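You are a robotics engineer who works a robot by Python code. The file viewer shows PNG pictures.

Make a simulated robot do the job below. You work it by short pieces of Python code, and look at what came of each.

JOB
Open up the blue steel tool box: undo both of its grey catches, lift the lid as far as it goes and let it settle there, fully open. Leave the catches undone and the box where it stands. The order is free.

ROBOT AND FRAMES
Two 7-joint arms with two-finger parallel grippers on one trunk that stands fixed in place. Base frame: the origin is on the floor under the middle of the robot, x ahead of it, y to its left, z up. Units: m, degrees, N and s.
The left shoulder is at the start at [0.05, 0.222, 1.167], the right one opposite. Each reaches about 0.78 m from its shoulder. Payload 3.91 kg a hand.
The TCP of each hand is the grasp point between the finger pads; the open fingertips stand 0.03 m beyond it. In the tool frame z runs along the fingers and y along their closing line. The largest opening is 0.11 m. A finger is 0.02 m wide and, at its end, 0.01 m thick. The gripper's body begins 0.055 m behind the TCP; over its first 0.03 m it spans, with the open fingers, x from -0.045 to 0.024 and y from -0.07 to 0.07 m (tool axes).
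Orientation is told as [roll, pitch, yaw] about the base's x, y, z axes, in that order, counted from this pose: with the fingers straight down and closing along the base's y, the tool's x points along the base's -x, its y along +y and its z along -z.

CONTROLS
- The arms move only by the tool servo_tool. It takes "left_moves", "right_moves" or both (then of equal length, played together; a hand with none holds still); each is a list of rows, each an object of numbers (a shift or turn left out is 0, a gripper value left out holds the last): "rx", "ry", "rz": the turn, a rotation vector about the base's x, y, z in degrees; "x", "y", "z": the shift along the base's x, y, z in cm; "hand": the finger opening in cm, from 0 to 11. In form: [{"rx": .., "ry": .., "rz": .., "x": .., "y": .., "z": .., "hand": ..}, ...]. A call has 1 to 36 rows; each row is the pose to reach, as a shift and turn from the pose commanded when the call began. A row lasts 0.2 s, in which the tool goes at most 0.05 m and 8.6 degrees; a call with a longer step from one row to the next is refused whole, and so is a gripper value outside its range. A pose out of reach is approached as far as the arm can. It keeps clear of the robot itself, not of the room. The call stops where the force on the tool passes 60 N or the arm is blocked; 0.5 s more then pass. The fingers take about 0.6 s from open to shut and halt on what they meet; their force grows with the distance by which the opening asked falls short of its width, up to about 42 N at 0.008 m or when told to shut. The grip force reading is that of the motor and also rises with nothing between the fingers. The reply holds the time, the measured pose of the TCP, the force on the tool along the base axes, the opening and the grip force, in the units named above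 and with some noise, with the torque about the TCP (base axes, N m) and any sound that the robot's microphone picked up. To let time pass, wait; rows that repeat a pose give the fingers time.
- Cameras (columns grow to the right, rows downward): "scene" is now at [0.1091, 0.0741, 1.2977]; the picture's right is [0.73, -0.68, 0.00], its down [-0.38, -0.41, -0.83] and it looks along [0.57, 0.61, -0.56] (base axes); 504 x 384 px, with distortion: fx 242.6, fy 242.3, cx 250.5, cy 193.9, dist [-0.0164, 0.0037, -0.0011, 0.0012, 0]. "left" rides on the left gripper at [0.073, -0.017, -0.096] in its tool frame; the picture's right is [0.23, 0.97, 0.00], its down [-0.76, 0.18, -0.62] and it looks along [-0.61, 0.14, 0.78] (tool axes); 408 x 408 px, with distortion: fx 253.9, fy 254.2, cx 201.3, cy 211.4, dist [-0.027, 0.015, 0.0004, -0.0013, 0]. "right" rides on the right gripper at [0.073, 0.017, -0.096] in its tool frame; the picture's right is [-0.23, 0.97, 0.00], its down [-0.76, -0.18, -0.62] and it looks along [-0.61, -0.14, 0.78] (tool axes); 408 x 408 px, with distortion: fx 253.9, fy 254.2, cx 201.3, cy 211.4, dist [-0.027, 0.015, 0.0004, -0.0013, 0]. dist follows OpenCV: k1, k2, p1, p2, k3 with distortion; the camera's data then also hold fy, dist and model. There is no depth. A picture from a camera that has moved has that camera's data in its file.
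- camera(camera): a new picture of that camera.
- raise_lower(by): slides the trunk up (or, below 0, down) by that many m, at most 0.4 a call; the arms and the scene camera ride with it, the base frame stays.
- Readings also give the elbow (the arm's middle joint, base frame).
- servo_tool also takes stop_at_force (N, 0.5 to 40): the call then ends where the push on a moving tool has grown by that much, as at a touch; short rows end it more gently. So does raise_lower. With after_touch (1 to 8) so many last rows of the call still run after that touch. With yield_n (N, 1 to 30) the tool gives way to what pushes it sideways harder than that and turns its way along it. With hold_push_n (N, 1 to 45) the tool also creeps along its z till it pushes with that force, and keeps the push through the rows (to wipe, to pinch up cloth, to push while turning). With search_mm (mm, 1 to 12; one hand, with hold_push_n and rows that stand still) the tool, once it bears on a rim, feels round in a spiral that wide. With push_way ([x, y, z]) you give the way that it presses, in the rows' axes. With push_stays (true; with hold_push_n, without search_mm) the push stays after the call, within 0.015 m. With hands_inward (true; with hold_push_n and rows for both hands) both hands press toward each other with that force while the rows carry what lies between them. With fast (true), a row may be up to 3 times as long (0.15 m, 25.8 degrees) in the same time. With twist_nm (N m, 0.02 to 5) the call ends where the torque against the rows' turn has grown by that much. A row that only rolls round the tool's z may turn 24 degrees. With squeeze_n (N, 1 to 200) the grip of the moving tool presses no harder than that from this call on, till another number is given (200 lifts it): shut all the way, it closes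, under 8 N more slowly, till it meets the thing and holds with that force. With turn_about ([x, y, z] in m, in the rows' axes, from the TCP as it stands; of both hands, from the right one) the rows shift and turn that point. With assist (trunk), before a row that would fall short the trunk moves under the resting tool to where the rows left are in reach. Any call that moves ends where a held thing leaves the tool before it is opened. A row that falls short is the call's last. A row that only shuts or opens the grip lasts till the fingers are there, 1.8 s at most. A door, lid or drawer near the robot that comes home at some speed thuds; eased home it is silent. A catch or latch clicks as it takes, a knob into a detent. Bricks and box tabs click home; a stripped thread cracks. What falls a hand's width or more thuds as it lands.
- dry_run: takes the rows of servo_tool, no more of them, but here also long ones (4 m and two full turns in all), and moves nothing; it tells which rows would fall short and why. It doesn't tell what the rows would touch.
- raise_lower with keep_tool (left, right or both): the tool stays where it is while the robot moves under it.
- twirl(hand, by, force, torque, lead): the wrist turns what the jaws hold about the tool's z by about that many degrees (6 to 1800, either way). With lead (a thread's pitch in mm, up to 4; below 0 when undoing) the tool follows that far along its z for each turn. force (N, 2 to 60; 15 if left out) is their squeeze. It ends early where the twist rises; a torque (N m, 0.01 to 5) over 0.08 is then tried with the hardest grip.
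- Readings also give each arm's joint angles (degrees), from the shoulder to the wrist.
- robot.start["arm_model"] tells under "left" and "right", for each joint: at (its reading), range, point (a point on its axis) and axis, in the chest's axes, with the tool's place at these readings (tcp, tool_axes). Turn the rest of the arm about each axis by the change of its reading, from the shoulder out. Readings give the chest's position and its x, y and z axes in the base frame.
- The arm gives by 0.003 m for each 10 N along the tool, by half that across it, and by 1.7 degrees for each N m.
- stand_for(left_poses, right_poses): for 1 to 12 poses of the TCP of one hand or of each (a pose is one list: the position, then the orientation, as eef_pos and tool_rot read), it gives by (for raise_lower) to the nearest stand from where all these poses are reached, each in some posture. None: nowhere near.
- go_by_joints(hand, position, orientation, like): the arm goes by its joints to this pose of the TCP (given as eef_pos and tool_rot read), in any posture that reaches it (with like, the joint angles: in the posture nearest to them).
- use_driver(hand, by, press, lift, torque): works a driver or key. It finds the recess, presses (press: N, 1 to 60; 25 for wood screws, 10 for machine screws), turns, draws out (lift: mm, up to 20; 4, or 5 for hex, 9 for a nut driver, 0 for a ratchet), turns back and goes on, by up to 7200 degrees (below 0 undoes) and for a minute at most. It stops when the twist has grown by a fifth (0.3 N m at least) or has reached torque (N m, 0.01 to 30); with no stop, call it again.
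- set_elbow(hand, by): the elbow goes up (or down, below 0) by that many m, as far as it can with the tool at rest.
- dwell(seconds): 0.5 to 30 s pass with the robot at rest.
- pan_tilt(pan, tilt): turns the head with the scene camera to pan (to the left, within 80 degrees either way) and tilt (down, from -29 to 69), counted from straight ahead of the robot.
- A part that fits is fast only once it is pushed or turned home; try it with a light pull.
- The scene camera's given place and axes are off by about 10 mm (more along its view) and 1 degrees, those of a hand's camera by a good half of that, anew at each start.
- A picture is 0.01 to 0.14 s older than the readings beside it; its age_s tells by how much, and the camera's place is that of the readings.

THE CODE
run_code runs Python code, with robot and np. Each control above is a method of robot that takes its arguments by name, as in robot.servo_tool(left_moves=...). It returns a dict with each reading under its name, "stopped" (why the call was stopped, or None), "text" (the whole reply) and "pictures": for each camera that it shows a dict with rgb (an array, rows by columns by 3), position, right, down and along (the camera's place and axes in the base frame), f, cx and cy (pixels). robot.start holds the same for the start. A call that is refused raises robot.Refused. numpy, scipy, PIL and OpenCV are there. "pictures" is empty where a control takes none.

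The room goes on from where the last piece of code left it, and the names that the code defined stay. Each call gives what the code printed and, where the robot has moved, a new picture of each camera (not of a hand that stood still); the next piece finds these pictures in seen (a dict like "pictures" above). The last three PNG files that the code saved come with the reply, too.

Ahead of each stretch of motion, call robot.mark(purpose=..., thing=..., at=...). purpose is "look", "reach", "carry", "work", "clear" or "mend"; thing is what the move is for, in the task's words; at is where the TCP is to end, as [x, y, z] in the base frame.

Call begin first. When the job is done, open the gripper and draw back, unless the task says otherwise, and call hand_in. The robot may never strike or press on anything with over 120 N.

Request:
begin()

```text
The code runs in /workdir/runs/start0.
clock: 0.0
left_eef_pos: [0.326, 0.3895, 1.1693]
left_tool_rot: [0.0, -0.2, 0.1]
left_contact_force: [0.0, -0.4, 0.7]
left_wrist_torque: [0.0, 0.02, 0.0]
left_finger_gap: 0.1101
left_grasp_force: 0.0
left_joint angles: [5.0, 116.6, 14.4, 108.6, 121.7, -98.4, 23.4]
left_elbow: [0.0556, 0.4868, 1.3089]
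right_eef_pos: [0.3411, 0.0079, 1.2245]
right_tool_rot: [0.1, 0.0, -0.2]
right_contact_force: [0.0, 0.4, -0.8]
right_wrist_torque: [0.0, -0.02, 0.0]
right_finger_gap: 0.1098
right_grasp_force: 0.1
right_joint angles: [119.8, 11.1, -76.7, 88.6, -59.7, 107.6, -94.1]
right_elbow: [0.3071, -0.2618, 1.3161]
trunk travel left (down, up): [-0.409, 0.074]
chest position: [0.0001, 0.0001, 1.1666]
chest axes: [[1.0, -0.0002, 0.0], [0.0002, 1.0, 0.0], [0.0, 0.0, 1.0]]
head pan, tilt: [47.0, 33.7]
at 0 s; pictures: scene, right, left
```

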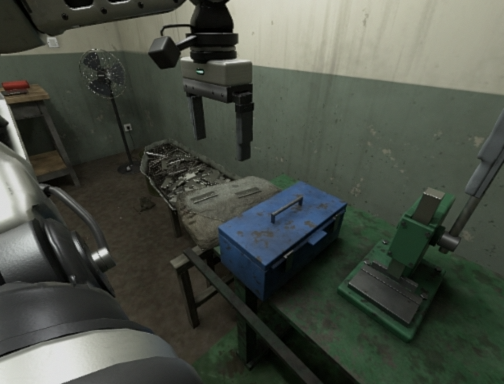

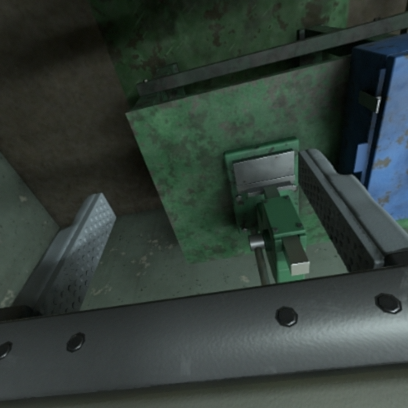

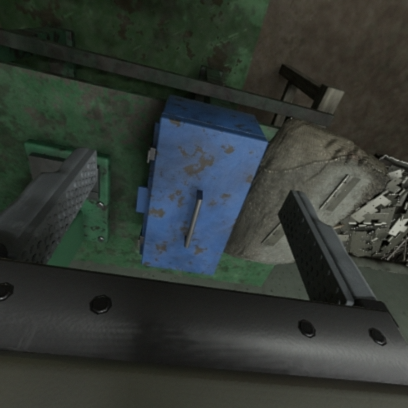

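```python
from PIL import Image
import cv2, json
S=robot.start
for k,v in S.items():
    if k not in('pictures',): print(k, v if k!='text' else '')
for n,p in S['pictures'].items():
    print(n,{k:(v if k!='rgb' else v.shape) for k,v in p.items()})
def save(p,name,box=None,s=3):
    im=Image.fromarray(np.asarray(p['rgb']).astype('uint8'))
    if box: im=im.crop(box)
    im=im.resize((int(im.width*s),int(im.height*s)),Image.BICUBIC); im.save(name)
save(S['pictures']['scene'],'a.png',(190,150,400,330),5)
save(S['pictures']['left'],'b.png',(100,70,300,290),5)
save(S['pictures']['right'],'c.png',(290,20,408,230),5)
```

```text
stopped None
text 
clock 0.0
left_eef_pos [0.326, 0.3895, 1.1693]
left_tool_rot [0.0, -0.2, 0.1]
left_contact_force [0.0, -0.4, 0.7]
left_wrist_torque [0.0, 0.02, 0.0]
left_finger_gap 0.1101
left_grasp_force 0.0
left_joint angles [5.0, 116.6, 14.4, 108.6, 121.7, -98.4, 23.4]
left_elbow [0.0556, 0.4868, 1.3089]
right_eef_pos [0.3411, 0.0079, 1.2245]
right_tool_rot [0.1, 0.0, -0.2]
right_contact_force [0.0, 0.4, -0.8]
right_wrist_torque [0.0, -0.02, 0.0]
right_finger_gap 0.1098
right_grasp_force 0.1
right_joint angles [119.8, 11.1, -76.7, 88.6, -59.7, 107.6, -94.1]
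right_elbow [0.3071, -0.2618, 1.3161]
trunk travel left (down, up) [-0.409, 0.074]
chest position [0.0001, 0.0001, 1.1666]
chest axes [[1.0, -0.0002, 0.0], [0.0002, 1.0, 0.0], [0.0, 0.0, 1.0]]
head pan, tilt [47.0, 33.7]
arm_model {'left': {'at': [4.97, 116.59, 14.38, 108.62, 121.71, -98.39, 23.37], 'range': [[-66.0, 170.0], [-23.0, 147.0], [-147.0, 147.0], [2.0, 144.0], [-164.0, 164.0], [-115.0, 115.0], [-172.0, 172.0]], 'point': [[0.05, 0.1578, 0.0], [0.05, 0.2222, 0.0], [0.0465, 0.3021, 0.0398], [0.0574, 0.4861, 0.1388], [0.1464, 0.4664, 0.1627], [0.3244, 0.3898, 0.1915], [0.3244, 0.3898, 0.1365]], 'axis': [[0.0, -1.0, 0.0], [0.9962, 0.0, 0.0866], [0.0388, -0.8942, -0.4459], [0.3225, 0.4336, -0.8414], [-0.9086, 0.3909, -0.1468], [-0.3952, -0.9186, -0.0002], [-0.0009, 0.0002, 1.0]], 'slides': [False, False, False, False, False, False, False], 'tcp': [0.3245, 0.3898, 0.0015], 'tool_axes': [[-1.0, -0.0017, -0.0009], [-0.0017, 1.0, -0.0002], [0.0009, -0.0002, -1.0]]}, 'right': {'at': [119.83, 11.1, -76.72, 88.6, -59.71, 107.64, -94.12], 'range': [[-66.0, 170.0], [-23.0, 147.0], [-147.0, 147.0], [2.0, 144.0], [-164.0, 164.0], [-115.0, 115.0], [-172.0, 172.0]], 'point': [[0.05, -0.1578, 0.0], [0.05, -0.2222, 0.0], [0.126, -0.2394, 0.0436], [0.3043, -0.2604, 0.1511], [0.3277, -0.1772, 0.1888], [0.3412, 0.0089, 0.2484], [0.3412, 0.0089, 0.1934]], 'axis': [[0.0, -1.0, 0.0], [0.4974, 0.0, -0.8675], [0.8513, -0.1925, 0.4881], [-0.5225, -0.2255, 0.8223], [0.069, 0.95, 0.3044], [-0.9974, 0.0726, -0.0003], [0.0004, 0.0013, -1.0]], 'slides': [False, False, False, False, False, False, False], 'tcp': [0.3413, 0.0091, 0.0584], 'tool_axes': [[-1.0, 0.0008, -0.0004], [0.0008, 1.0, 0.0013], [0.0004, 0.0013, -1.0]]}}
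scene {'position': array([0.1091, 0.0741, 1.2977]), 'right': array([ 0.7317, -0.6816,  0.    ]), 'down': array([-0.3786, -0.4064, -0.8316]), 'along': array([ 0.5668,  0.6085, -0.5554]), 'f': 242.6, 'cx': 250.5, 'cy': 193.9, 'fy': 242.3, 'dist': array([-0.0164,  0.0037, -0.0011,  0.0012,  0.    ]), 'model': 'radial', 'age_s': 0.041, 'rgb': (384, 504, 3)}
right {'position': array([0.2686, 0.0261, 1.3207]), 'right': array([0.2291, 0.9734, 0.001 ]), 'down': array([ 0.7614, -0.1799,  0.6229]), 'along': array([ 0.6065, -0.142 , -0.7823]), 'f': 253.9, 'cx': 201.3, 'cy': 211.4, 'fy': 254.2, 'dist': array([-0.027 ,  0.015 ,  0.0004, -0.0013,  0.    ]), 'model': 'radial', 'age_s': 0.018, 'rgb': (408, 408, 3)}
left {'position': array([0.2525, 0.3723, 1.2645]), 'right': array([-2.292e-01,  9.733e-01, -5.000e-04]), 'down': array([0.7613, 0.1796, 0.6231]), 'along': array([ 0.6065,  0.1425, -0.7822]), 'f': 253.9, 'cx': 201.3, 'cy': 211.4, 'fy': 254.2, 'dist': array([-0.027 ,  0.015 ,  0.0004, -0.0013,  0.    ]), 'model': 'radial', 'age_s': 0.029, 'rgb': (408, 408, 3)}
at 0 s; pictures: a.png, b.png, c.png
```

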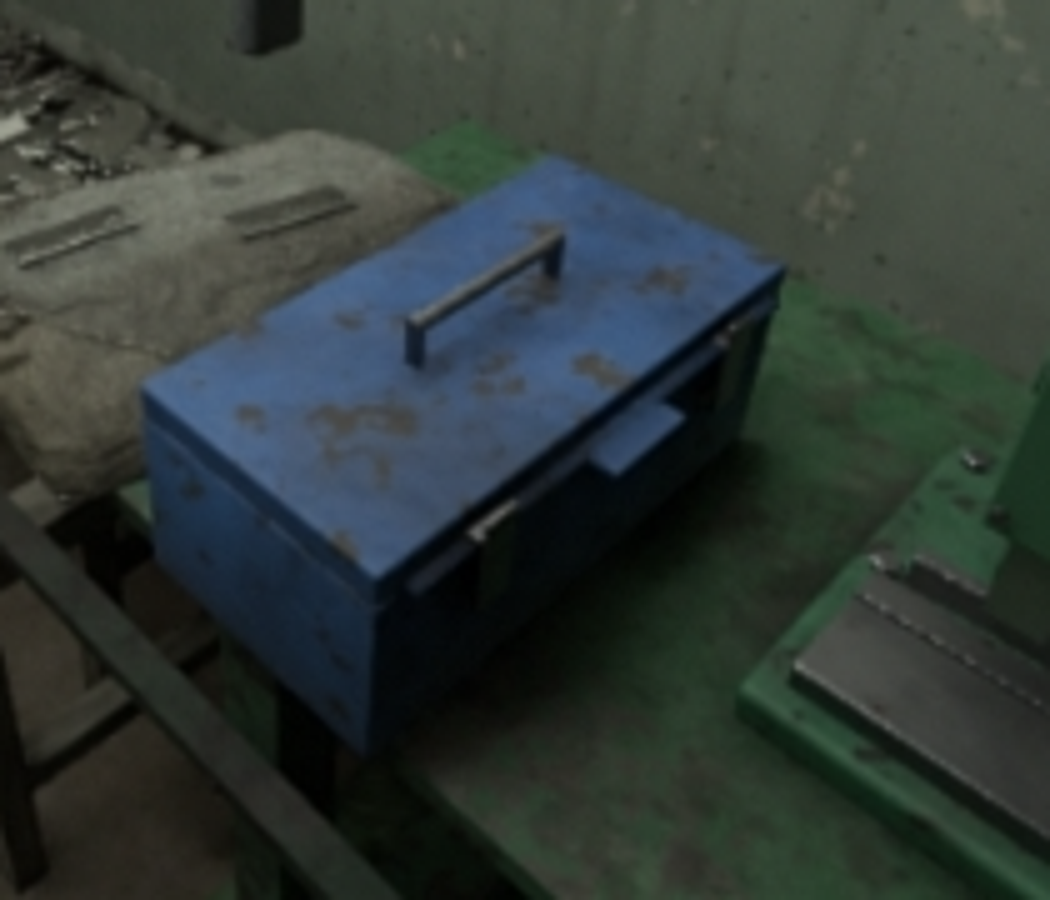

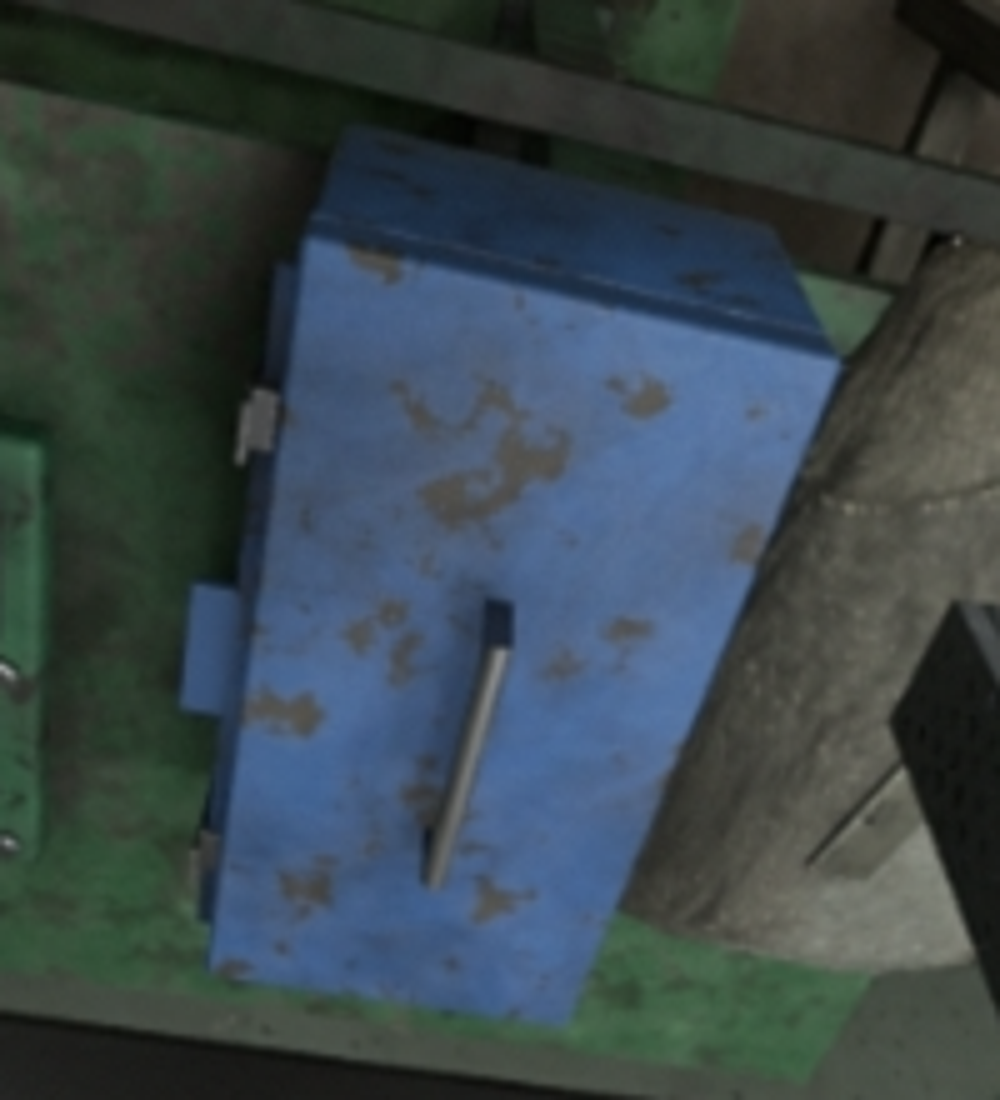

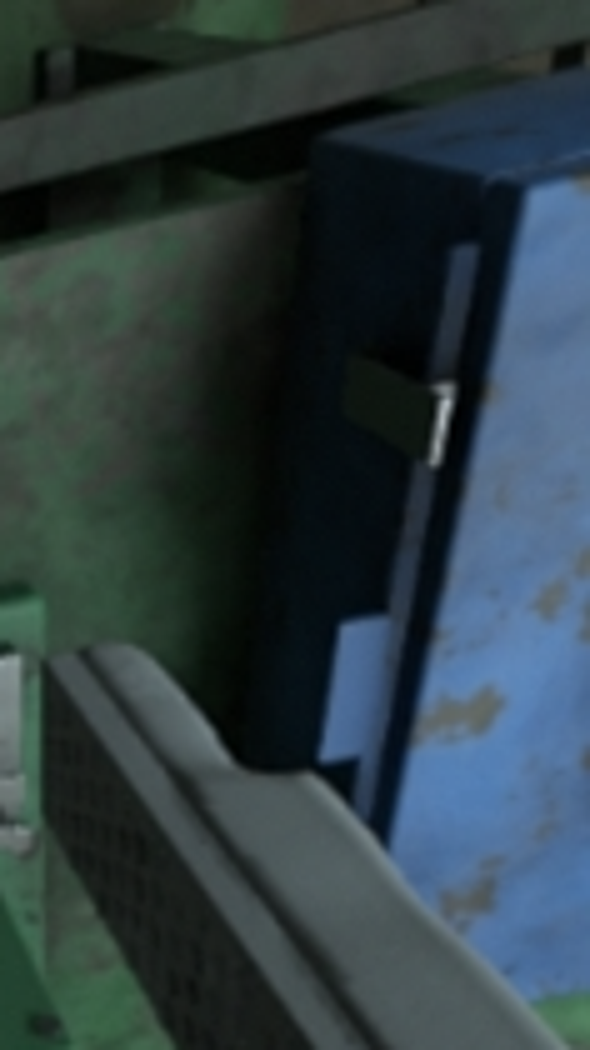

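```python
def ray(p,uv):
    K=np.array([[p['f'],0,p['cx']],[0,p.get('fy',p['f']),p['cy']],[0,0,1]])
    x,y=cv2.undistortPoints(np.array([[uv]],float),K,np.array(p['dist'],float))[0,0]
    d=x*np.array(p['right'])+y*np.array(p['down'])+np.array(p['along'])
    return np.array(p['position'],float),d/np.linalg.norm(d)
def tri(obs):
    A=np.zeros((3,3));b=np.zeros(3);R=[]
    for p,uv in obs:
        o,d=ray(p,uv);M=np.eye(3)-np.outer(d,d);A+=M;b+=M@o;R.append((o,M))
    X=np.linalg.solve(A,b)
    return X.round(4),[round(float(np.linalg.norm(M@(X-o))),4) for o,M in R]
def proj(p,X):
    X=np.atleast_2d(X)-np.array(p['position'])
    c=np.stack([X@p['right'],X@p['down'],X@p['along']],1)
    K=np.array([[p['f'],0,p['cx']],[0,p.get('fy',p['f']),p['cy']],[0,0,1]])
    return cv2.projectPoints(c,np.zeros(3),np.zeros(3),K,np.array(p['dist'],float))[0][:,0]
def onplane(p,uv,ax,val):
    o,d=ray(p,uv);return (o+d*(val-o[ax])/d[ax]).round(4)
def avg(cam,n=8):
    ps=[robot.camera(camera=cam)['pictures'][cam] for i in range(n)]
    p=dict(ps[-1]);p['rgb']=np.mean([np.asarray(q['rgb'],float) for q in ps],0);return p
def save(p,name,box=None,s=3,g=1.0):
    a=np.asarray(p['rgb'],float)
    if box: a=a[box[1]:box[3],box[0]:box[2]]
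    a=cv2.resize(a,None,fx=s,fy=s,interpolation=cv2.INTER_CUBIC)
    a=255*np.clip(a/255,0,1)**g
    Image.fromarray(a.astype('uint8')).save(name)
def uc(o,s,x,y): return (o[0]+(x+.5)/s-.5,o[1]+(y+.5)/s-.5)
P0=S['pictures']
sc=lambda x,y:(P0['scene'],uc((190,150),5,x,y))
le=lambda x,y:(P0['left'],uc((100,70),5,x,y))
ri=lambda x,y:(P0['right'],uc((290,20),5,x,y))
for n,o in dict(A=[sc(142,385),le(840,358)],B=[sc(379,579),le(305,235),ri(526,186)],C=[sc(786,266),le(210,972)],D=[sc(552,154),le(570,1025)],
  Bbot=[sc(368,757),le(350,127),ri(315,142)],Abot=[sc(155,560),le(765,222)],tab1=[sc(617,475),le(192,584),ri(342,622)],tab2=[sc(686,417),le(182,709),ri(320,762)],
  c1=[sc(492,522),le(260,420),ri(442,420)],c2=[sc(733,328),le(205,860)],h1=[sc(413,322),le(498,650)],h2=[sc(558,232),le(435,885)]).items():
    print(n,*tri(o))
A0={c:avg(c) for c in('scene','left','right')}
save(A0['scene'],'a.png',(255,190,360,310),9,0.55)
save(A0['right'],'b.png',(330,35,408,200),7,0.5)
save(A0['scene'],'c.png',None,2.5,0.7)
```

```text
A [0.4074 0.534  0.8214] [0.0006, 0.0006]
B [0.4053 0.337  0.8229] [0.0014, 0.0029, 0.0031]
C [0.8068 0.3394 0.8174] [0.0038, 0.0038]
D [0.8083 0.5393 0.8176] [0.0023, 0.0023]
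Bbot [0.4073 0.3383 0.6692] [0.0028, 0.0036, 0.0031]
Abot [0.4032 0.5292 0.6768] [0.0026, 0.0026]
tab1 [0.5688 0.3084 0.8037] [0.002, 0.0043, 0.0029]
tab2 [0.6407 0.3091 0.8019] [0.0023, 0.0041, 0.0025]
c1 [0.4835 0.3291 0.8124] [0.0016, 0.0025, 0.0016]
c2 [0.7243 0.3296 0.8146] [0.0042, 0.0042]
h1 [0.536  0.4362 0.8581] [0.0031, 0.0031]
h2 [0.6748 0.4378 0.8562] [0.0023, 0.0023]
at 0 s; pictures: a.png, b.png, c.png
```

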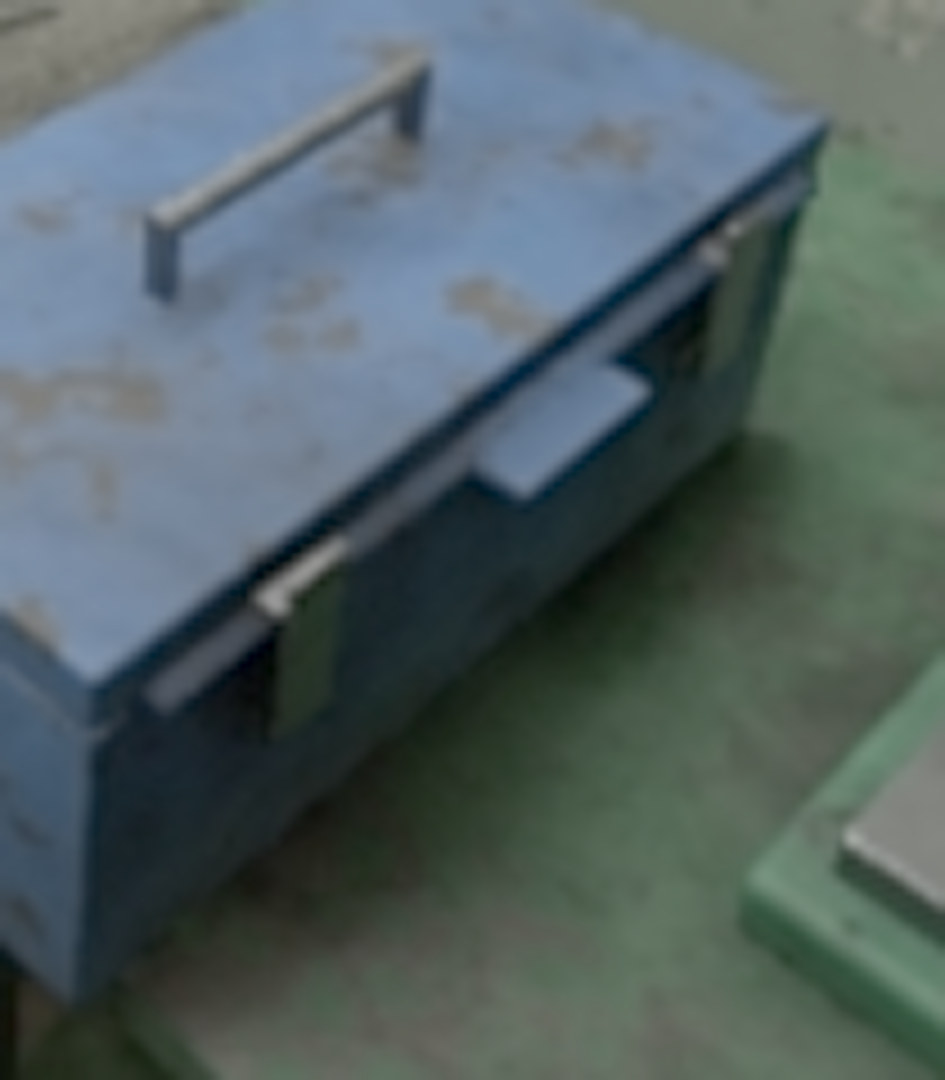

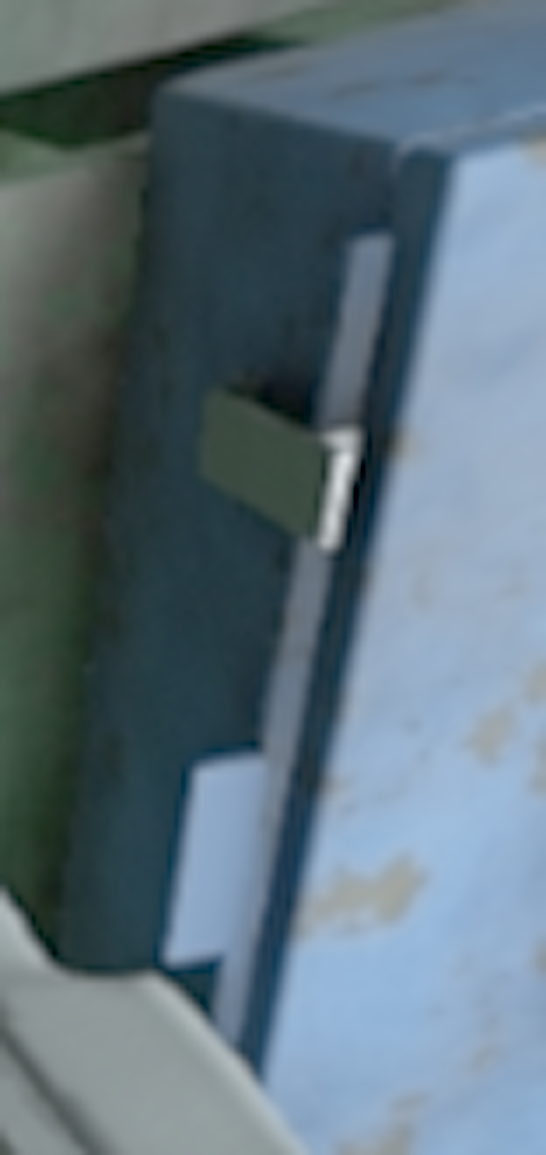

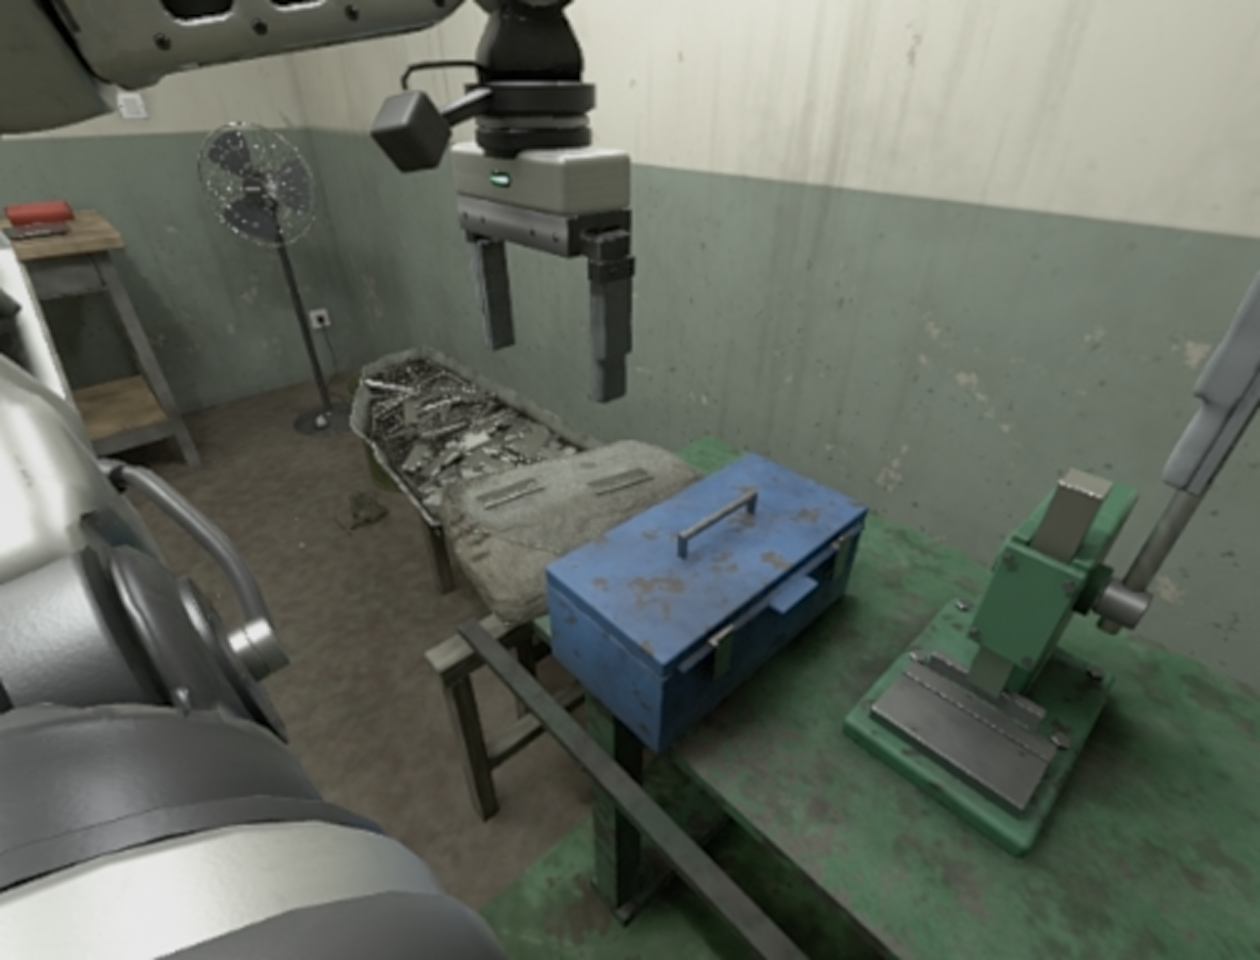

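```python
save(A0['right'],'a.png',(200,120,330,300),6,0.7)
save(A0['left'],'b.png',(135,135,175,175),24,0.7)
save(A0['scene'],'c.png',(272,240,312,280),24,0.55)
s2=lambda x,y:(A0['scene'],uc((255,190),9,x,y))
r2=lambda x,y:(A0['right'],uc((330,35),7,x,y))
for n,o in dict(bl=[s2(275,742),r2(210,390)],br=[s2(330,695),r2(198,475)],tl=[s2(277,600),r2(358,430)],tr=[s2(345,542),r2(338,548)],lip=[s2(160,712),r2(347,240)]).items(): print(n,*tri(o))
```

```text
bl [0.4703 0.3222 0.7537] [0.0023, 0.0023]
br [0.4939 0.3206 0.7571] [0.0024, 0.0024]
tl [0.4655 0.3258 0.82  ] [0.0001, 0.0001]
tr [0.4976 0.327  0.8193] [0.0002, 0.0002]
lip [0.4236 0.329  0.7998] [0.003, 0.003]
at 0 s; pictures: a.png, b.png, c.png
```

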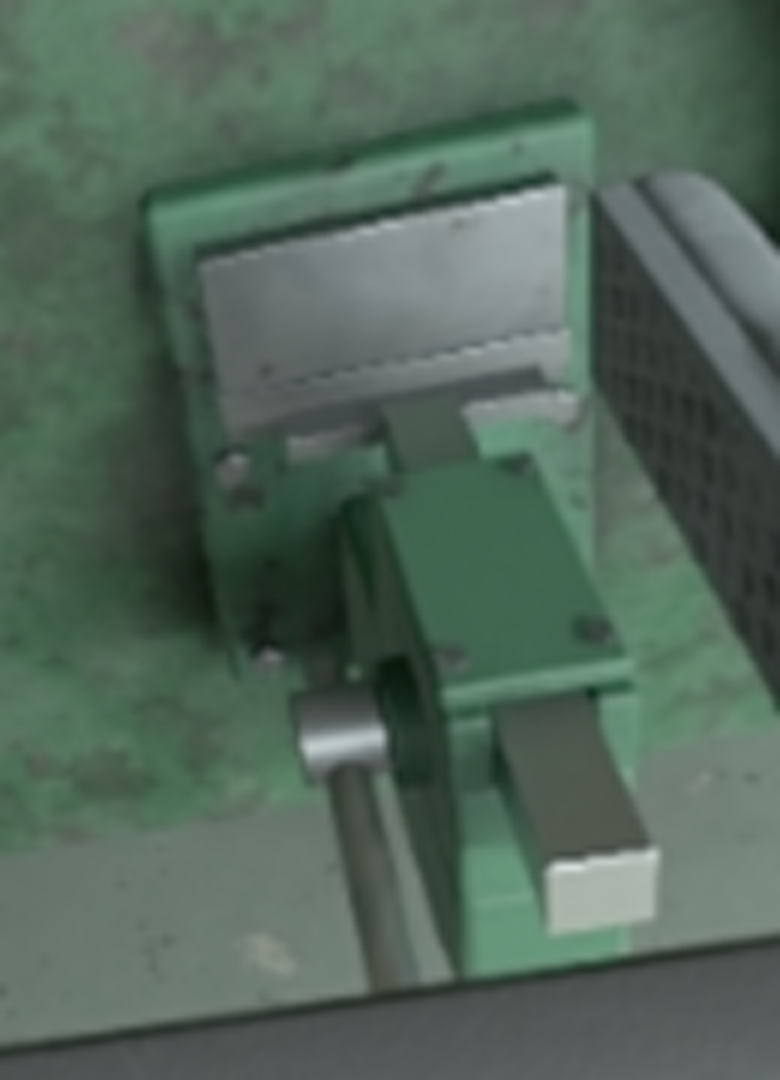

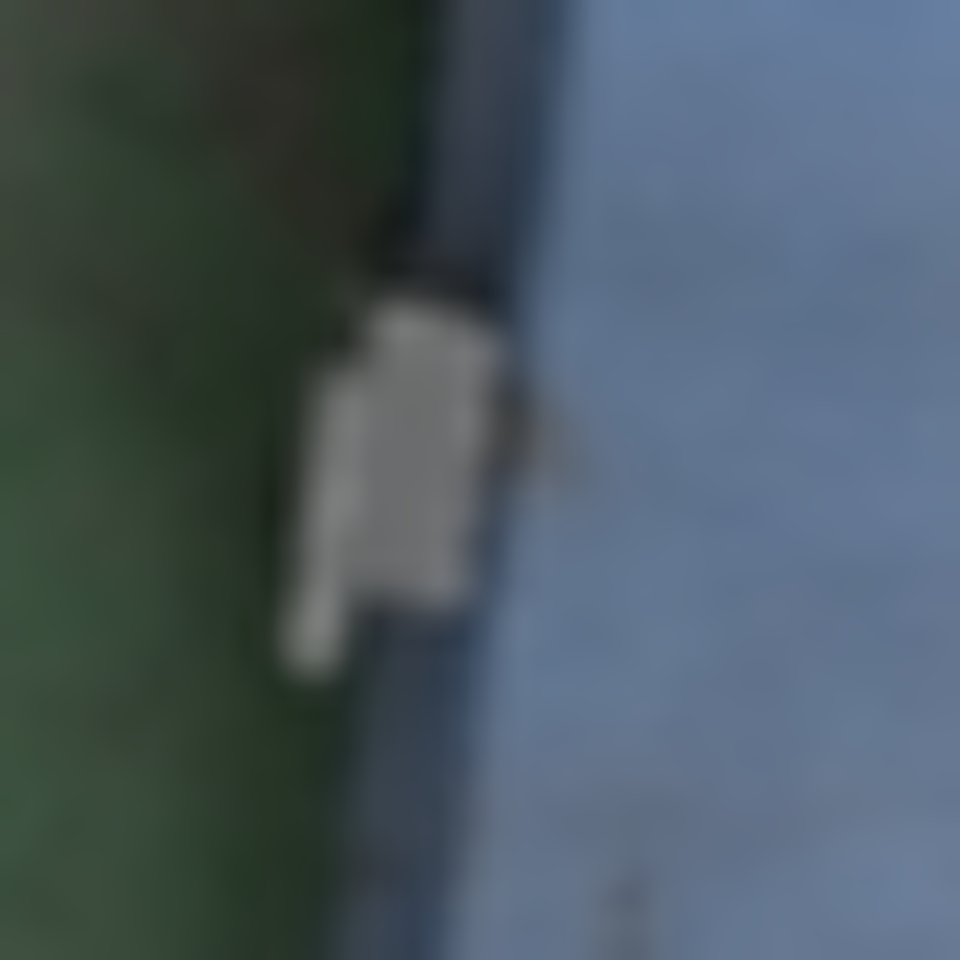

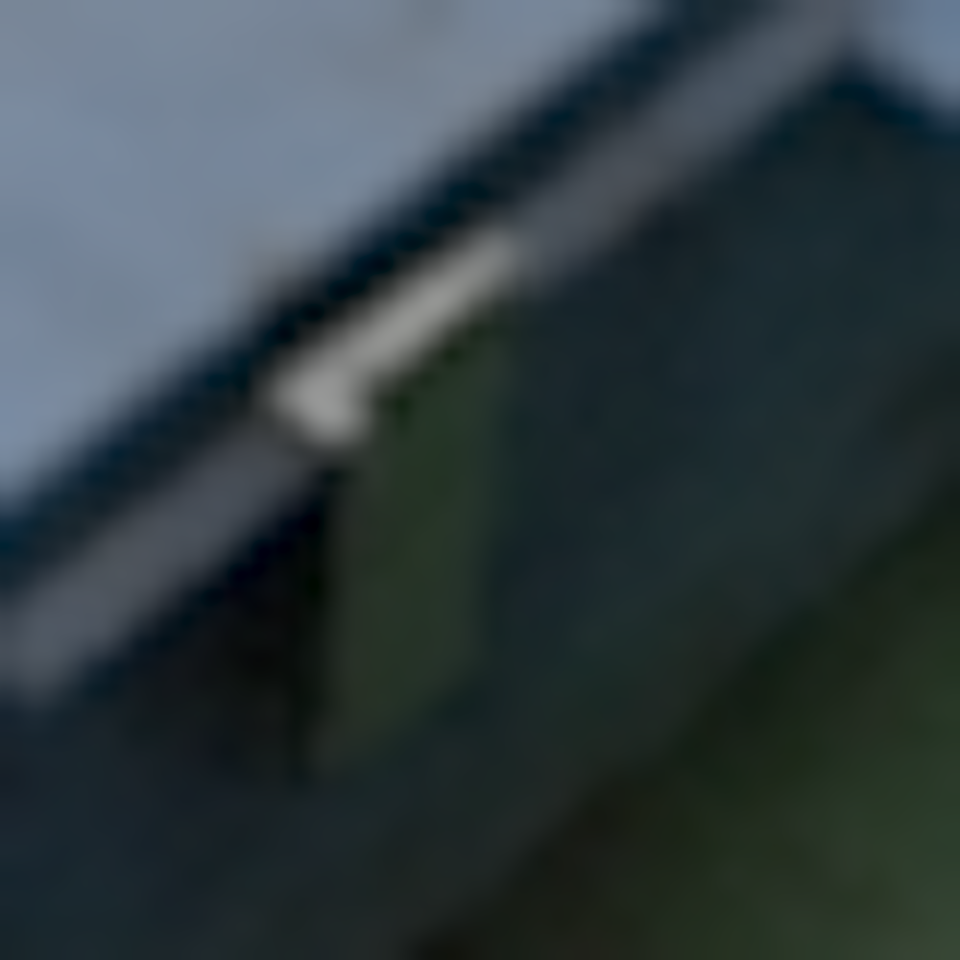

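```python
from scipy.spatial.transform import Rotation as Ro, Slerp
s3=lambda x,y:(A0['scene'],uc((0,0),2.5,x,y))
r3=lambda x,y:(A0['right'],uc((200,120),6,x,y))
for n,o in dict(baseL=[s3(848,722),r3(590,120)],baseR=[s3(1024,843),r3(148,207)],ramL=[s3(1059,486),r3(657,848)],ramR=[s3(1102,498),r3(548,862)],headL=[s3(1003,542),r3(632,660)],hub=[s3(1145,608),r3(300,735)]).items(): print(n,*tri(o))
print('rail end',tri([s3(467,625),(A0['left'],(330,120))]))
print('sack',tri([s3(510,492),(A0['left'],(337,193))]),tri([s3(620,480),(A0['left'],(278,231))]))
R0=np.diag([-1.,1,-1])
def rpy2R(r): return Ro.from_euler('xyz',r,degrees=True).as_matrix()@R0
def R2rpy(R): return Ro.from_matrix(R@R0.T).as_euler('xyz',degrees=True)
AM=S['arm_model']['left']
def fk(q,cz):
    R=np.eye(3);t=np.zeros(3);pts=[];axs=[]
    for i in range(7):
        a=np.array(AM['axis'][i]);a=a/np.linalg.norm(a);p=np.array(AM['point'][i])
        pts.append(R@p+t+[0,0,cz]);axs.append(R@a)
        Ri=Ro.from_rotvec(a*np.radians(q[i]-AM['at'][i])).as_matrix()
        t=t+R@(p-Ri@p);R=R@Ri
    return R@np.array(AM['tcp'])+t+[0,0,cz],R@np.array(AM['tool_axes']).T,np.array(pts),np.array(axs)
lim=np.array(AM['range'])
from scipy.optimize import least_squares
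def ik(P,R,q0,cz):
    def f(q):
        p,r,_,_=fk(q,cz)
        return np.r_[(p-P)*1000,Ro.from_matrix(r@R.T).as_rotvec()*200,(q-q0)*0.01]
    s=least_squares(f,np.clip(q0,lim[:,0]+2.1,lim[:,1]-2.1),bounds=(lim[:,0]+2,lim[:,1]-2))
    return s.x,np.linalg.norm(s.fun[:6])
for tilt in (30,35,40):
    R=rpy2R([0,-tilt,0]);ps=[]
    for x in (0.485,0.722):
        for y,z in((0.316,0.812),(0.26,0.77)):
            ps.append(list(np.array([x,y,z])-R@[0.01,0,0.03])+[0,-tilt,0])
    print(tilt,R[:,2].round(2),robot.stand_for(left_poses=ps)['text'])
```

```text
baseL [0.5844 0.2126 0.6867] [0.0001, 0.0001]
baseR [0.5762 0.0217 0.6996] [0.0046, 0.0046]
ramL [0.6626 0.1357 1.0156] [0.0008, 0.0008]
ramR [0.6559 0.1034 1.021 ] [0.001, 0.001]
headL [0.6531 0.1526 0.9469] [0.0024, 0.0024]
hub [0.6905 0.0403 0.9198] [0.0019, 0.0019]
rail end (array([0.409 , 0.8006, 0.5156]), [0.0013, 0.0013])
sack (array([0.5077, 0.7664, 0.7664]), [0.0019, 0.0019]) (array([0.6609, 0.6823, 0.7604]), [0.0006, 0.0006])
30 [ 0.5   0.   -0.87] by: None
35 [ 0.57  0.   -0.82] by: None
40 [ 0.64  0.   -0.77] by: -0.2
at 0 s; pictures: scene
```

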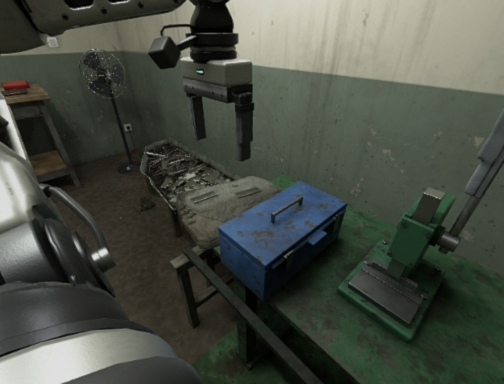

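```python
np.set_printoptions(suppress=True,precision=4,linewidth=160)
def Rx(a): return Ro.from_euler('x',a,degrees=True).as_matrix()
def Ry(a): return Ro.from_euler('y',a,degrees=True).as_matrix()
def Rz(a): return Ro.from_euler('z',a,degrees=True).as_matrix()
def follow(way,q,cz,n=6,pr=True):
    p,r,_,_=fk(q,cz)
    for P,R in way:
        sl=Slerp([0,1],Ro.from_matrix([r,R]));em=0
        for s in np.linspace(0,1,n+1)[1:]:
            q,e=ik(p+(P-p)*s,sl(s).as_matrix(),q,cz);em=max(em,e)
        p,r=np.array(P),R;pts=fk(q,cz)[2]
        if pr: print(np.round(P,3),q.round(0),'err %.1f'%em,'elb',pts[3].round(2),'wr',pts[5].round(2),'d %.3f'%np.linalg.norm(pts[5]-pts[1]))
    return q
H=np.array([0,0.538,0.803])
def Rtab(psi,dip=0):
    # fingers level, yawed psi toward +y, closing along z, camera on the side away from the box
    z=np.array([np.cos(np.radians(psi)),np.sin(np.radians(psi)),0]);x=np.array([z[1],-z[0],0]);R=np.stack([x,np.cross(z,x),z],1)
    return Ro.from_rotvec(-x*np.radians(dip)).as_matrix()@R
cz=0.9866;q=np.array(AM['at'])
R=rpy2R([0,-40,0])
way=[(np.array(t)-R@[0.01,0,0.03],R) for t in([0.48,0.316,0.86],[0.485,0.316,0.812],[0.485,0.26,0.77],[0.72,0.316,0.85],[0.722,0.316,0.812],[0.722,0.26,0.77])]
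q1=follow(way,q,cz)
T=np.array([0.595,0.303,0.802])
way=[(np.array([0.57,0.26,0.85]),Rtab(55,20))]
for a in range(0,121,15):
    way.append((H+Rx(-a)@(T-H),Rx(-a)@Rtab(55-a*0.25,10)))
follow(way,q1,cz)
print(Rtab(55,10))
```

```text
[0.468 0.316 0.889] [-23. 118.  21. 123.  74. -46.  59.] err 0.0 elb [0.12 0.48 1.11] wr [0.35 0.32 1.03] d 0.315
[0.473 0.316 0.841] [-32. 118.  21. 123.  63. -42.  68.] err 0.0 elb [0.14 0.48 1.1 ] wr [0.35 0.32 0.99] d 0.316
[0.473 0.26  0.799] [-49. 127.  31. 125.  48. -45.  89.] err 0.0 elb [0.2  0.45 1.1 ] wr [0.35 0.26 0.94] d 0.306
[0.708 0.316 0.879] [-64. 145.  45.  63. 106. -34.  25.] err 23.8 elb [0.28 0.38 1.08] wr [0.56 0.32 1.02] d 0.520
[0.71  0.316 0.841] [-64. 145.  38.  67. 106. -27.  29.] err 34.7 elb [0.28 0.38 1.08] wr [0.55 0.33 0.99] d 0.511
[0.71  0.26  0.799] [-64. 145.  38.  77.  87. -23.  50.] err 62.7 elb [0.28 0.38 1.08] wr [0.53 0.29 0.96] d 0.483
[0.57 0.26 0.85] [-64. 145.  59.  89.  62. -83. 170.] err 136.6 elb [0.28 0.38 1.09] wr [0.49 0.19 1.02] d 0.444
[0.595 0.303 0.802] [-64. 145.  48.  86.  59. -72. 170.] err 159.6 elb [0.28 0.38 1.09] wr [0.51 0.23 0.98] d 0.457
[0.595 0.311 0.863] [-64. 142.  57.  81.  65. -73. 170.] err 153.4 elb [0.27 0.39 1.08] wr [0.52 0.25 1.03] d 0.472
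[0.595 0.334 0.92 ] [-64. 131.  69.  83.  67. -71. 170.] err 119.9 elb [0.24 0.43 1.07] wr [0.5  0.3  1.08] d 0.465
[0.595 0.371 0.968] [-64. 124.  77.  81.  74. -67. 170.] err 89.1 elb [0.22 0.46 1.06] wr [0.48 0.36 1.12] d 0.470
[0.595 0.42  1.006] [-64. 118.  82.  77.  83. -63. 170.] err 59.4 elb [0.19 0.48 1.05] wr [0.46 0.42 1.14] d 0.484
[0.595 0.476 1.03 ] [-31. 125.  27.  72. 122. -39. 166.] err 30.5 elb [0.16 0.46 1.13] wr [0.44 0.48 1.15] d 0.497
[0.595 0.537 1.038] [-43. 119.  42.  53. 142. -48. 148.] err 0.0 elb [0.17 0.48 1.09] wr [0.44 0.57 1.14] d 0.542
[0.595 0.598 1.03 ] [-64. 124.  57.  21. 162. -64. 136.] err 3.7 elb [0.22 0.46 1.06] wr [0.43 0.65 1.11] d 0.583
[0.595 0.655 1.007] [-64. 115.  61.  31. 162. -55. 145.] err 45.1 elb [0.18 0.49 1.04] wr [0.4  0.67 1.07] d 0.575
[[ 0.8192 -0.0996  0.5649]
 [-0.5736 -0.1422  0.8067]
 [ 0.     -0.9848 -0.1736]]
at 0 s; pictures: none, as the robot has not moved
```

```python
def swivel(pts):
    s,e,w=pts[1],pts[3],pts[5];u=(w-s)/np.linalg.norm(w-s)
    d=np.array([0,0,-1.]);d-=u*(d@u);d/=np.linalg.norm(d);l=np.cross(u,d)
    v=e-s;return np.degrees(np.arctan2(v@l,v@d))
def iks(P,R,sw,q0,cz):
    def f(q):
        p,r,pts,_=fk(q,cz)
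        return np.r_[(p-P)*1000,Ro.from_matrix(r@R.T).as_rotvec()*200,(swivel(pts)-sw)*0.5]
    s=least_squares(f,np.clip(q0,lim[:,0]+2.1,lim[:,1]-2.1),bounds=(lim[:,0]+2,lim[:,1]-2),max_nfev=40)
    return s.x,np.linalg.norm(s.fun)
def enum(P,R,cz,sws=(0,30,60,90)):
    for sw in sws:
        out=[]
        for q0 in([30,50,0,90,90,-50,0],[30,50,0,90,-90,50,0],[30,50,0,90,0,-50,100],[30,50,0,90,-60,60,-100]):
            q,e=iks(P,R,sw,np.array(q0,float),cz)
            if e<1 and not any(np.abs(q-o).max()<5 for o in out): out.append(q)
        print('   sw',sw,[o.round(0).astype(int).tolist() for o in out],fk(out[0],cz)[2][3].round(2) if out else '')
print('start sw',swivel(fk(np.array(AM['at']),cz)[2]))
R=rpy2R([0,-40,0])
for t in([0.485,0.316,0.812],[0.485,0.26,0.77],[0.722,0.316,0.812],[0.722,0.26,0.77]):
    print(t);enum(np.array(t)-R@[0.01,0,0.03],R,cz)
for a in (0,50,100):
    print('lid',a);enum(H+Rx(-a)@(T-H),Rx(-a)@Rtab(55-a*0.25,10),cz)
```

```text
start sw 101.64824867574272
[0.485, 0.316, 0.812]
   sw 0 [] 
   sw 30 [[25, 34, 1, 123, 34, -103, 17], [25, 34, 1, 123, -146, 103, -163]] [0.17 0.39 0.77]
   sw 60 [[31, 60, -18, 123, 50, -85, 37], [31, 60, -18, 123, -130, 85, -143]] [0.15 0.48 0.86]
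   sw 90 [[90, 77, -90, 123, 59, -63, 53], [90, 77, -90, 123, -121, 63, -127]] [0.14 0.51 0.99]
[0.485, 0.26, 0.77]
   sw 0 [[21, 3, 7, 125, 5, -106, -4]] [0.18 0.24 0.72]
   sw 30 [[22, 29, -8, 125, 24, -100, 23], [22, 29, -8, 125, -156, 100, -157]] [0.16 0.36 0.75]
   sw 60 [[33, 53, -31, 125, 39, -85, 46], [33, 53, -31, 125, -141, 85, -134]] [0.17 0.46 0.84]
   sw 90 [[80, 68, -87, 125, 47, -67, 66], [80, 68, -87, 125, -133, 67, -114]] [0.18 0.49 0.96]
[0.722, 0.316, 0.812]
   sw 0 [[65, 9, 4, 51, 7, -76, -9]] [0.32 0.27 0.88]
   sw 30 [[67, 21, -24, 51, 30, -72, 4]] [0.32 0.32 0.89]
   sw 60 [[76, 31, -55, 51, 53, -64, 14], [76, 31, -55, 51, -127, 64, -166]] [0.31 0.36 0.93]
   sw 90 [[90, 35, -90, 51, 77, -52, 20], [90, 35, -90, 51, -103, 52, -160]] [0.31 0.38 0.99]
[0.722, 0.26, 0.77]
   sw 0 [[59, 3, 2, 53, 3, -73, -4]] [0.32 0.24 0.85]
   sw 30 [[62, 16, -25, 53, 25, -70, 10], [62, 16, -25, 53, -155, 70, -170]] [0.31 0.3  0.87]
   sw 60 [[71, 26, -56, 53, 47, -62, 22], [71, 26, -56, 53, -133, 62, -158]] [0.31 0.34 0.91]
   sw 90 [[85, 30, -90, 53, 69, -50, 31], [85, 30, -90, 53, -111, 50, -149]] [0.32 0.35 0.97]
lid 0
   sw 0 [[31, -5, -8, 82, 110, 71, -28], [31, -5, -8, 82, -70, -71, 151]] [0.22 0.19 0.74]
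   sw 30 [[37, 13, -32, 82, 131, 88, -18], [37, 13, -32, 82, -49, -88, 162]] [0.24 0.28 0.76]
   sw 60 [[52, 27, -60, 82, 155, 100, -3]] [0.27 0.34 0.83]
   sw 90 [[73, 31, -94, 82, 2, -104, -163]] [0.3  0.36 0.91]
lid 50
   sw 0 [[59, 13, 8, 92, -6, -101, 140]] [0.31 0.29 0.86]
   sw 30 [[61, 34, -14, 92, 19, -98, 161], [61, 34, -14, 92, -161, 98, -19]] [0.28 0.38 0.88]
   sw 60 [[75, 52, -46, 92, -140, 87, 0]] [0.24 0.45 0.95]
   sw 90 [[111, 59, -98, 92, -122, 71, 15]] [0.21 0.47 1.05]
lid 100
   sw 0 [[86, 47, 3, 33, 53, -83, 146], [86, 46, 3, 33, -127, 83, -34]] [0.26 0.44 0.99]
   sw 30 [[89, 55, -28, 33, 81, -75, 149], [89, 55, -28, 33, -99, 75, -31]] [0.23 0.46 1.  ]
   sw 60 [[100, 60, -67, 33, 111, -67, 148], [100, 60, -67, 33, -70, 67, -32]] [0.21 0.47 1.02]
   sw 90 [[117, 60, -110, 33, 142, -60, 143], [117, 60, -110, 33, -38, 60, -37]] [0.2  0.47 1.05]
at 0 s; pictures: none, as the robot has not moved
```

```python
robot.mark(purpose="reach",thing="near grey catch of the tool box",at=[0.326,0.39,0.99])
r=robot.raise_lower(by=-0.18)
print(r['text'])
def rows_for(P0,Rr0,way,step=0.03,rstep=6.0):
    """way: list of (P,R,hand); straight pieces, as shifts from P0,Rr0"""
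    rows=[];p,rr=np.array(P0,float),Rr0
    for P,R,h in way:
        P=np.array(P,float);ang=np.degrees(Ro.from_matrix(R@rr.T).magnitude())
        n=max(1,int(np.ceil(max(np.linalg.norm(P-p)/step,ang/rstep))))
        sl=Slerp([0,1],Ro.from_matrix([rr,R]))
        for s in np.linspace(0,1,n+1)[1:]:
            rows.append(mkrow(P0,Rr0,p+(P-p)*s,sl(s).as_matrix(),h))
        p,rr=P,R
    return rows
def mkrow(P0,Rr0,P,R,h=None):
    d=(np.array(P)-P0)*100;v=np.degrees(Ro.from_matrix(R@Rr0.T).as_rotvec())
    row=dict(x=float(d[0]),y=float(d[1]),z=float(d[2]),rx=float(v[0]),ry=float(v[1]),rz=float(v[2]))
    if h is not None: row['hand']=float(h)
    return row
Pc=np.array(r['left_eef_pos']);Rc=rpy2R(r['left_tool_rot'])
R=rpy2R([0,-40,0])
way=[(np.array(t)-R@[0.01,0,0.03],R,3) for t in([0.47,0.316,0.86],[0.485,0.316,0.812],[0.485,0.26,0.77],[0.5,0.25,0.85],[0.71,0.316,0.85],[0.722,0.316,0.812],[0.722,0.26,0.77])]
print(robot.dry_run(left_moves=rows_for(Pc,Rc,way,0.1,20))['text'])
```

```text
clock: 2.8
left_eef_pos: [0.324, 0.3891, 0.9883]
left_tool_rot: [0.0, -0.2, 0.1]
left_contact_force: [-0.3, -0.1, -0.4]
left_wrist_torque: [-0.02, 0.02, 0.01]
left_finger_gap: 0.1101
left_grasp_force: 0.1
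left_joint angles: [5.0, 116.7, 14.4, 108.6, 121.8, -98.4, 23.3]
left_elbow: [0.0572, 0.4846, 1.1276]
right_eef_pos: [0.3405, 0.0103, 1.0466]
right_tool_rot: [0.1, 0.0, -0.1]
right_contact_force: [-0.1, -0.1, -0.9]
right_wrist_torque: [0.03, 0.02, 0.01]
right_finger_gap: 0.1098
right_grasp_force: 0.1
right_joint angles: [119.8, 11.1, -76.7, 88.6, -59.7, 107.7, -94.1]
right_elbow: [0.3031, -0.2618, 1.1389]
trunk travel left (down, up): [-0.229, 0.254]
chest position: [-0.0001, -0.0006, 0.9868]
chest axes: [[1.0, 0.0, -0.0001], [0.0, 1.0, 0.0], [0.0001, 0.0, 1.0]]
head pan, tilt: [47.0, 33.7]
left hand would fall short: row 8, 9, 10 (row 8: joint 1, 2 at its end (1 is at the shoulder); short by 0.01 m and 0.0 degrees; another posture of the arm reaches the last pose; with assist the robot looks for a place from which the rows are in reach)
at 3 s; pictures: scene, right, left
```

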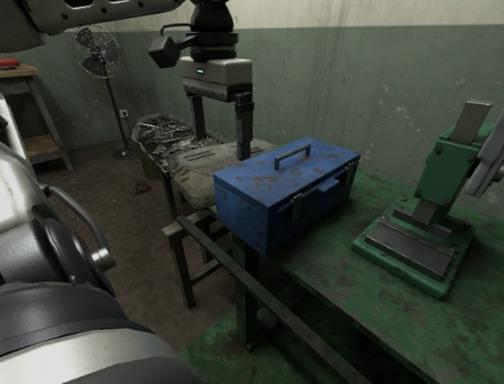

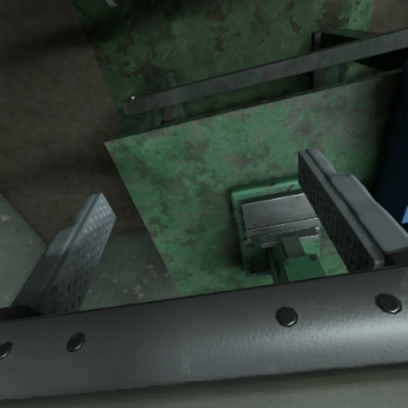

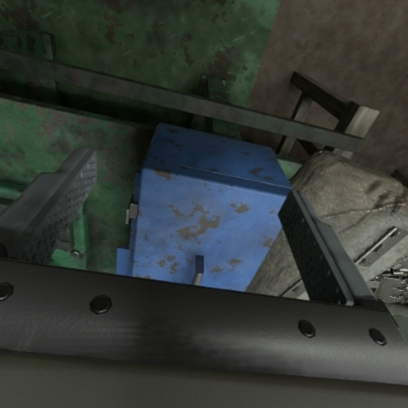

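```python
A1={c:avg(c) for c in('scene','left')}
save(A1['scene'],'a.png',(275,150,370,235),11,0.55)
save(A1['left'],'b.png',(112,160,172,260),11,0.65)
save(A1['scene'],'c.png',(140,0,280,170),6,0.7)
```

```text
at 3 s; pictures: a.png, b.png, c.png
```

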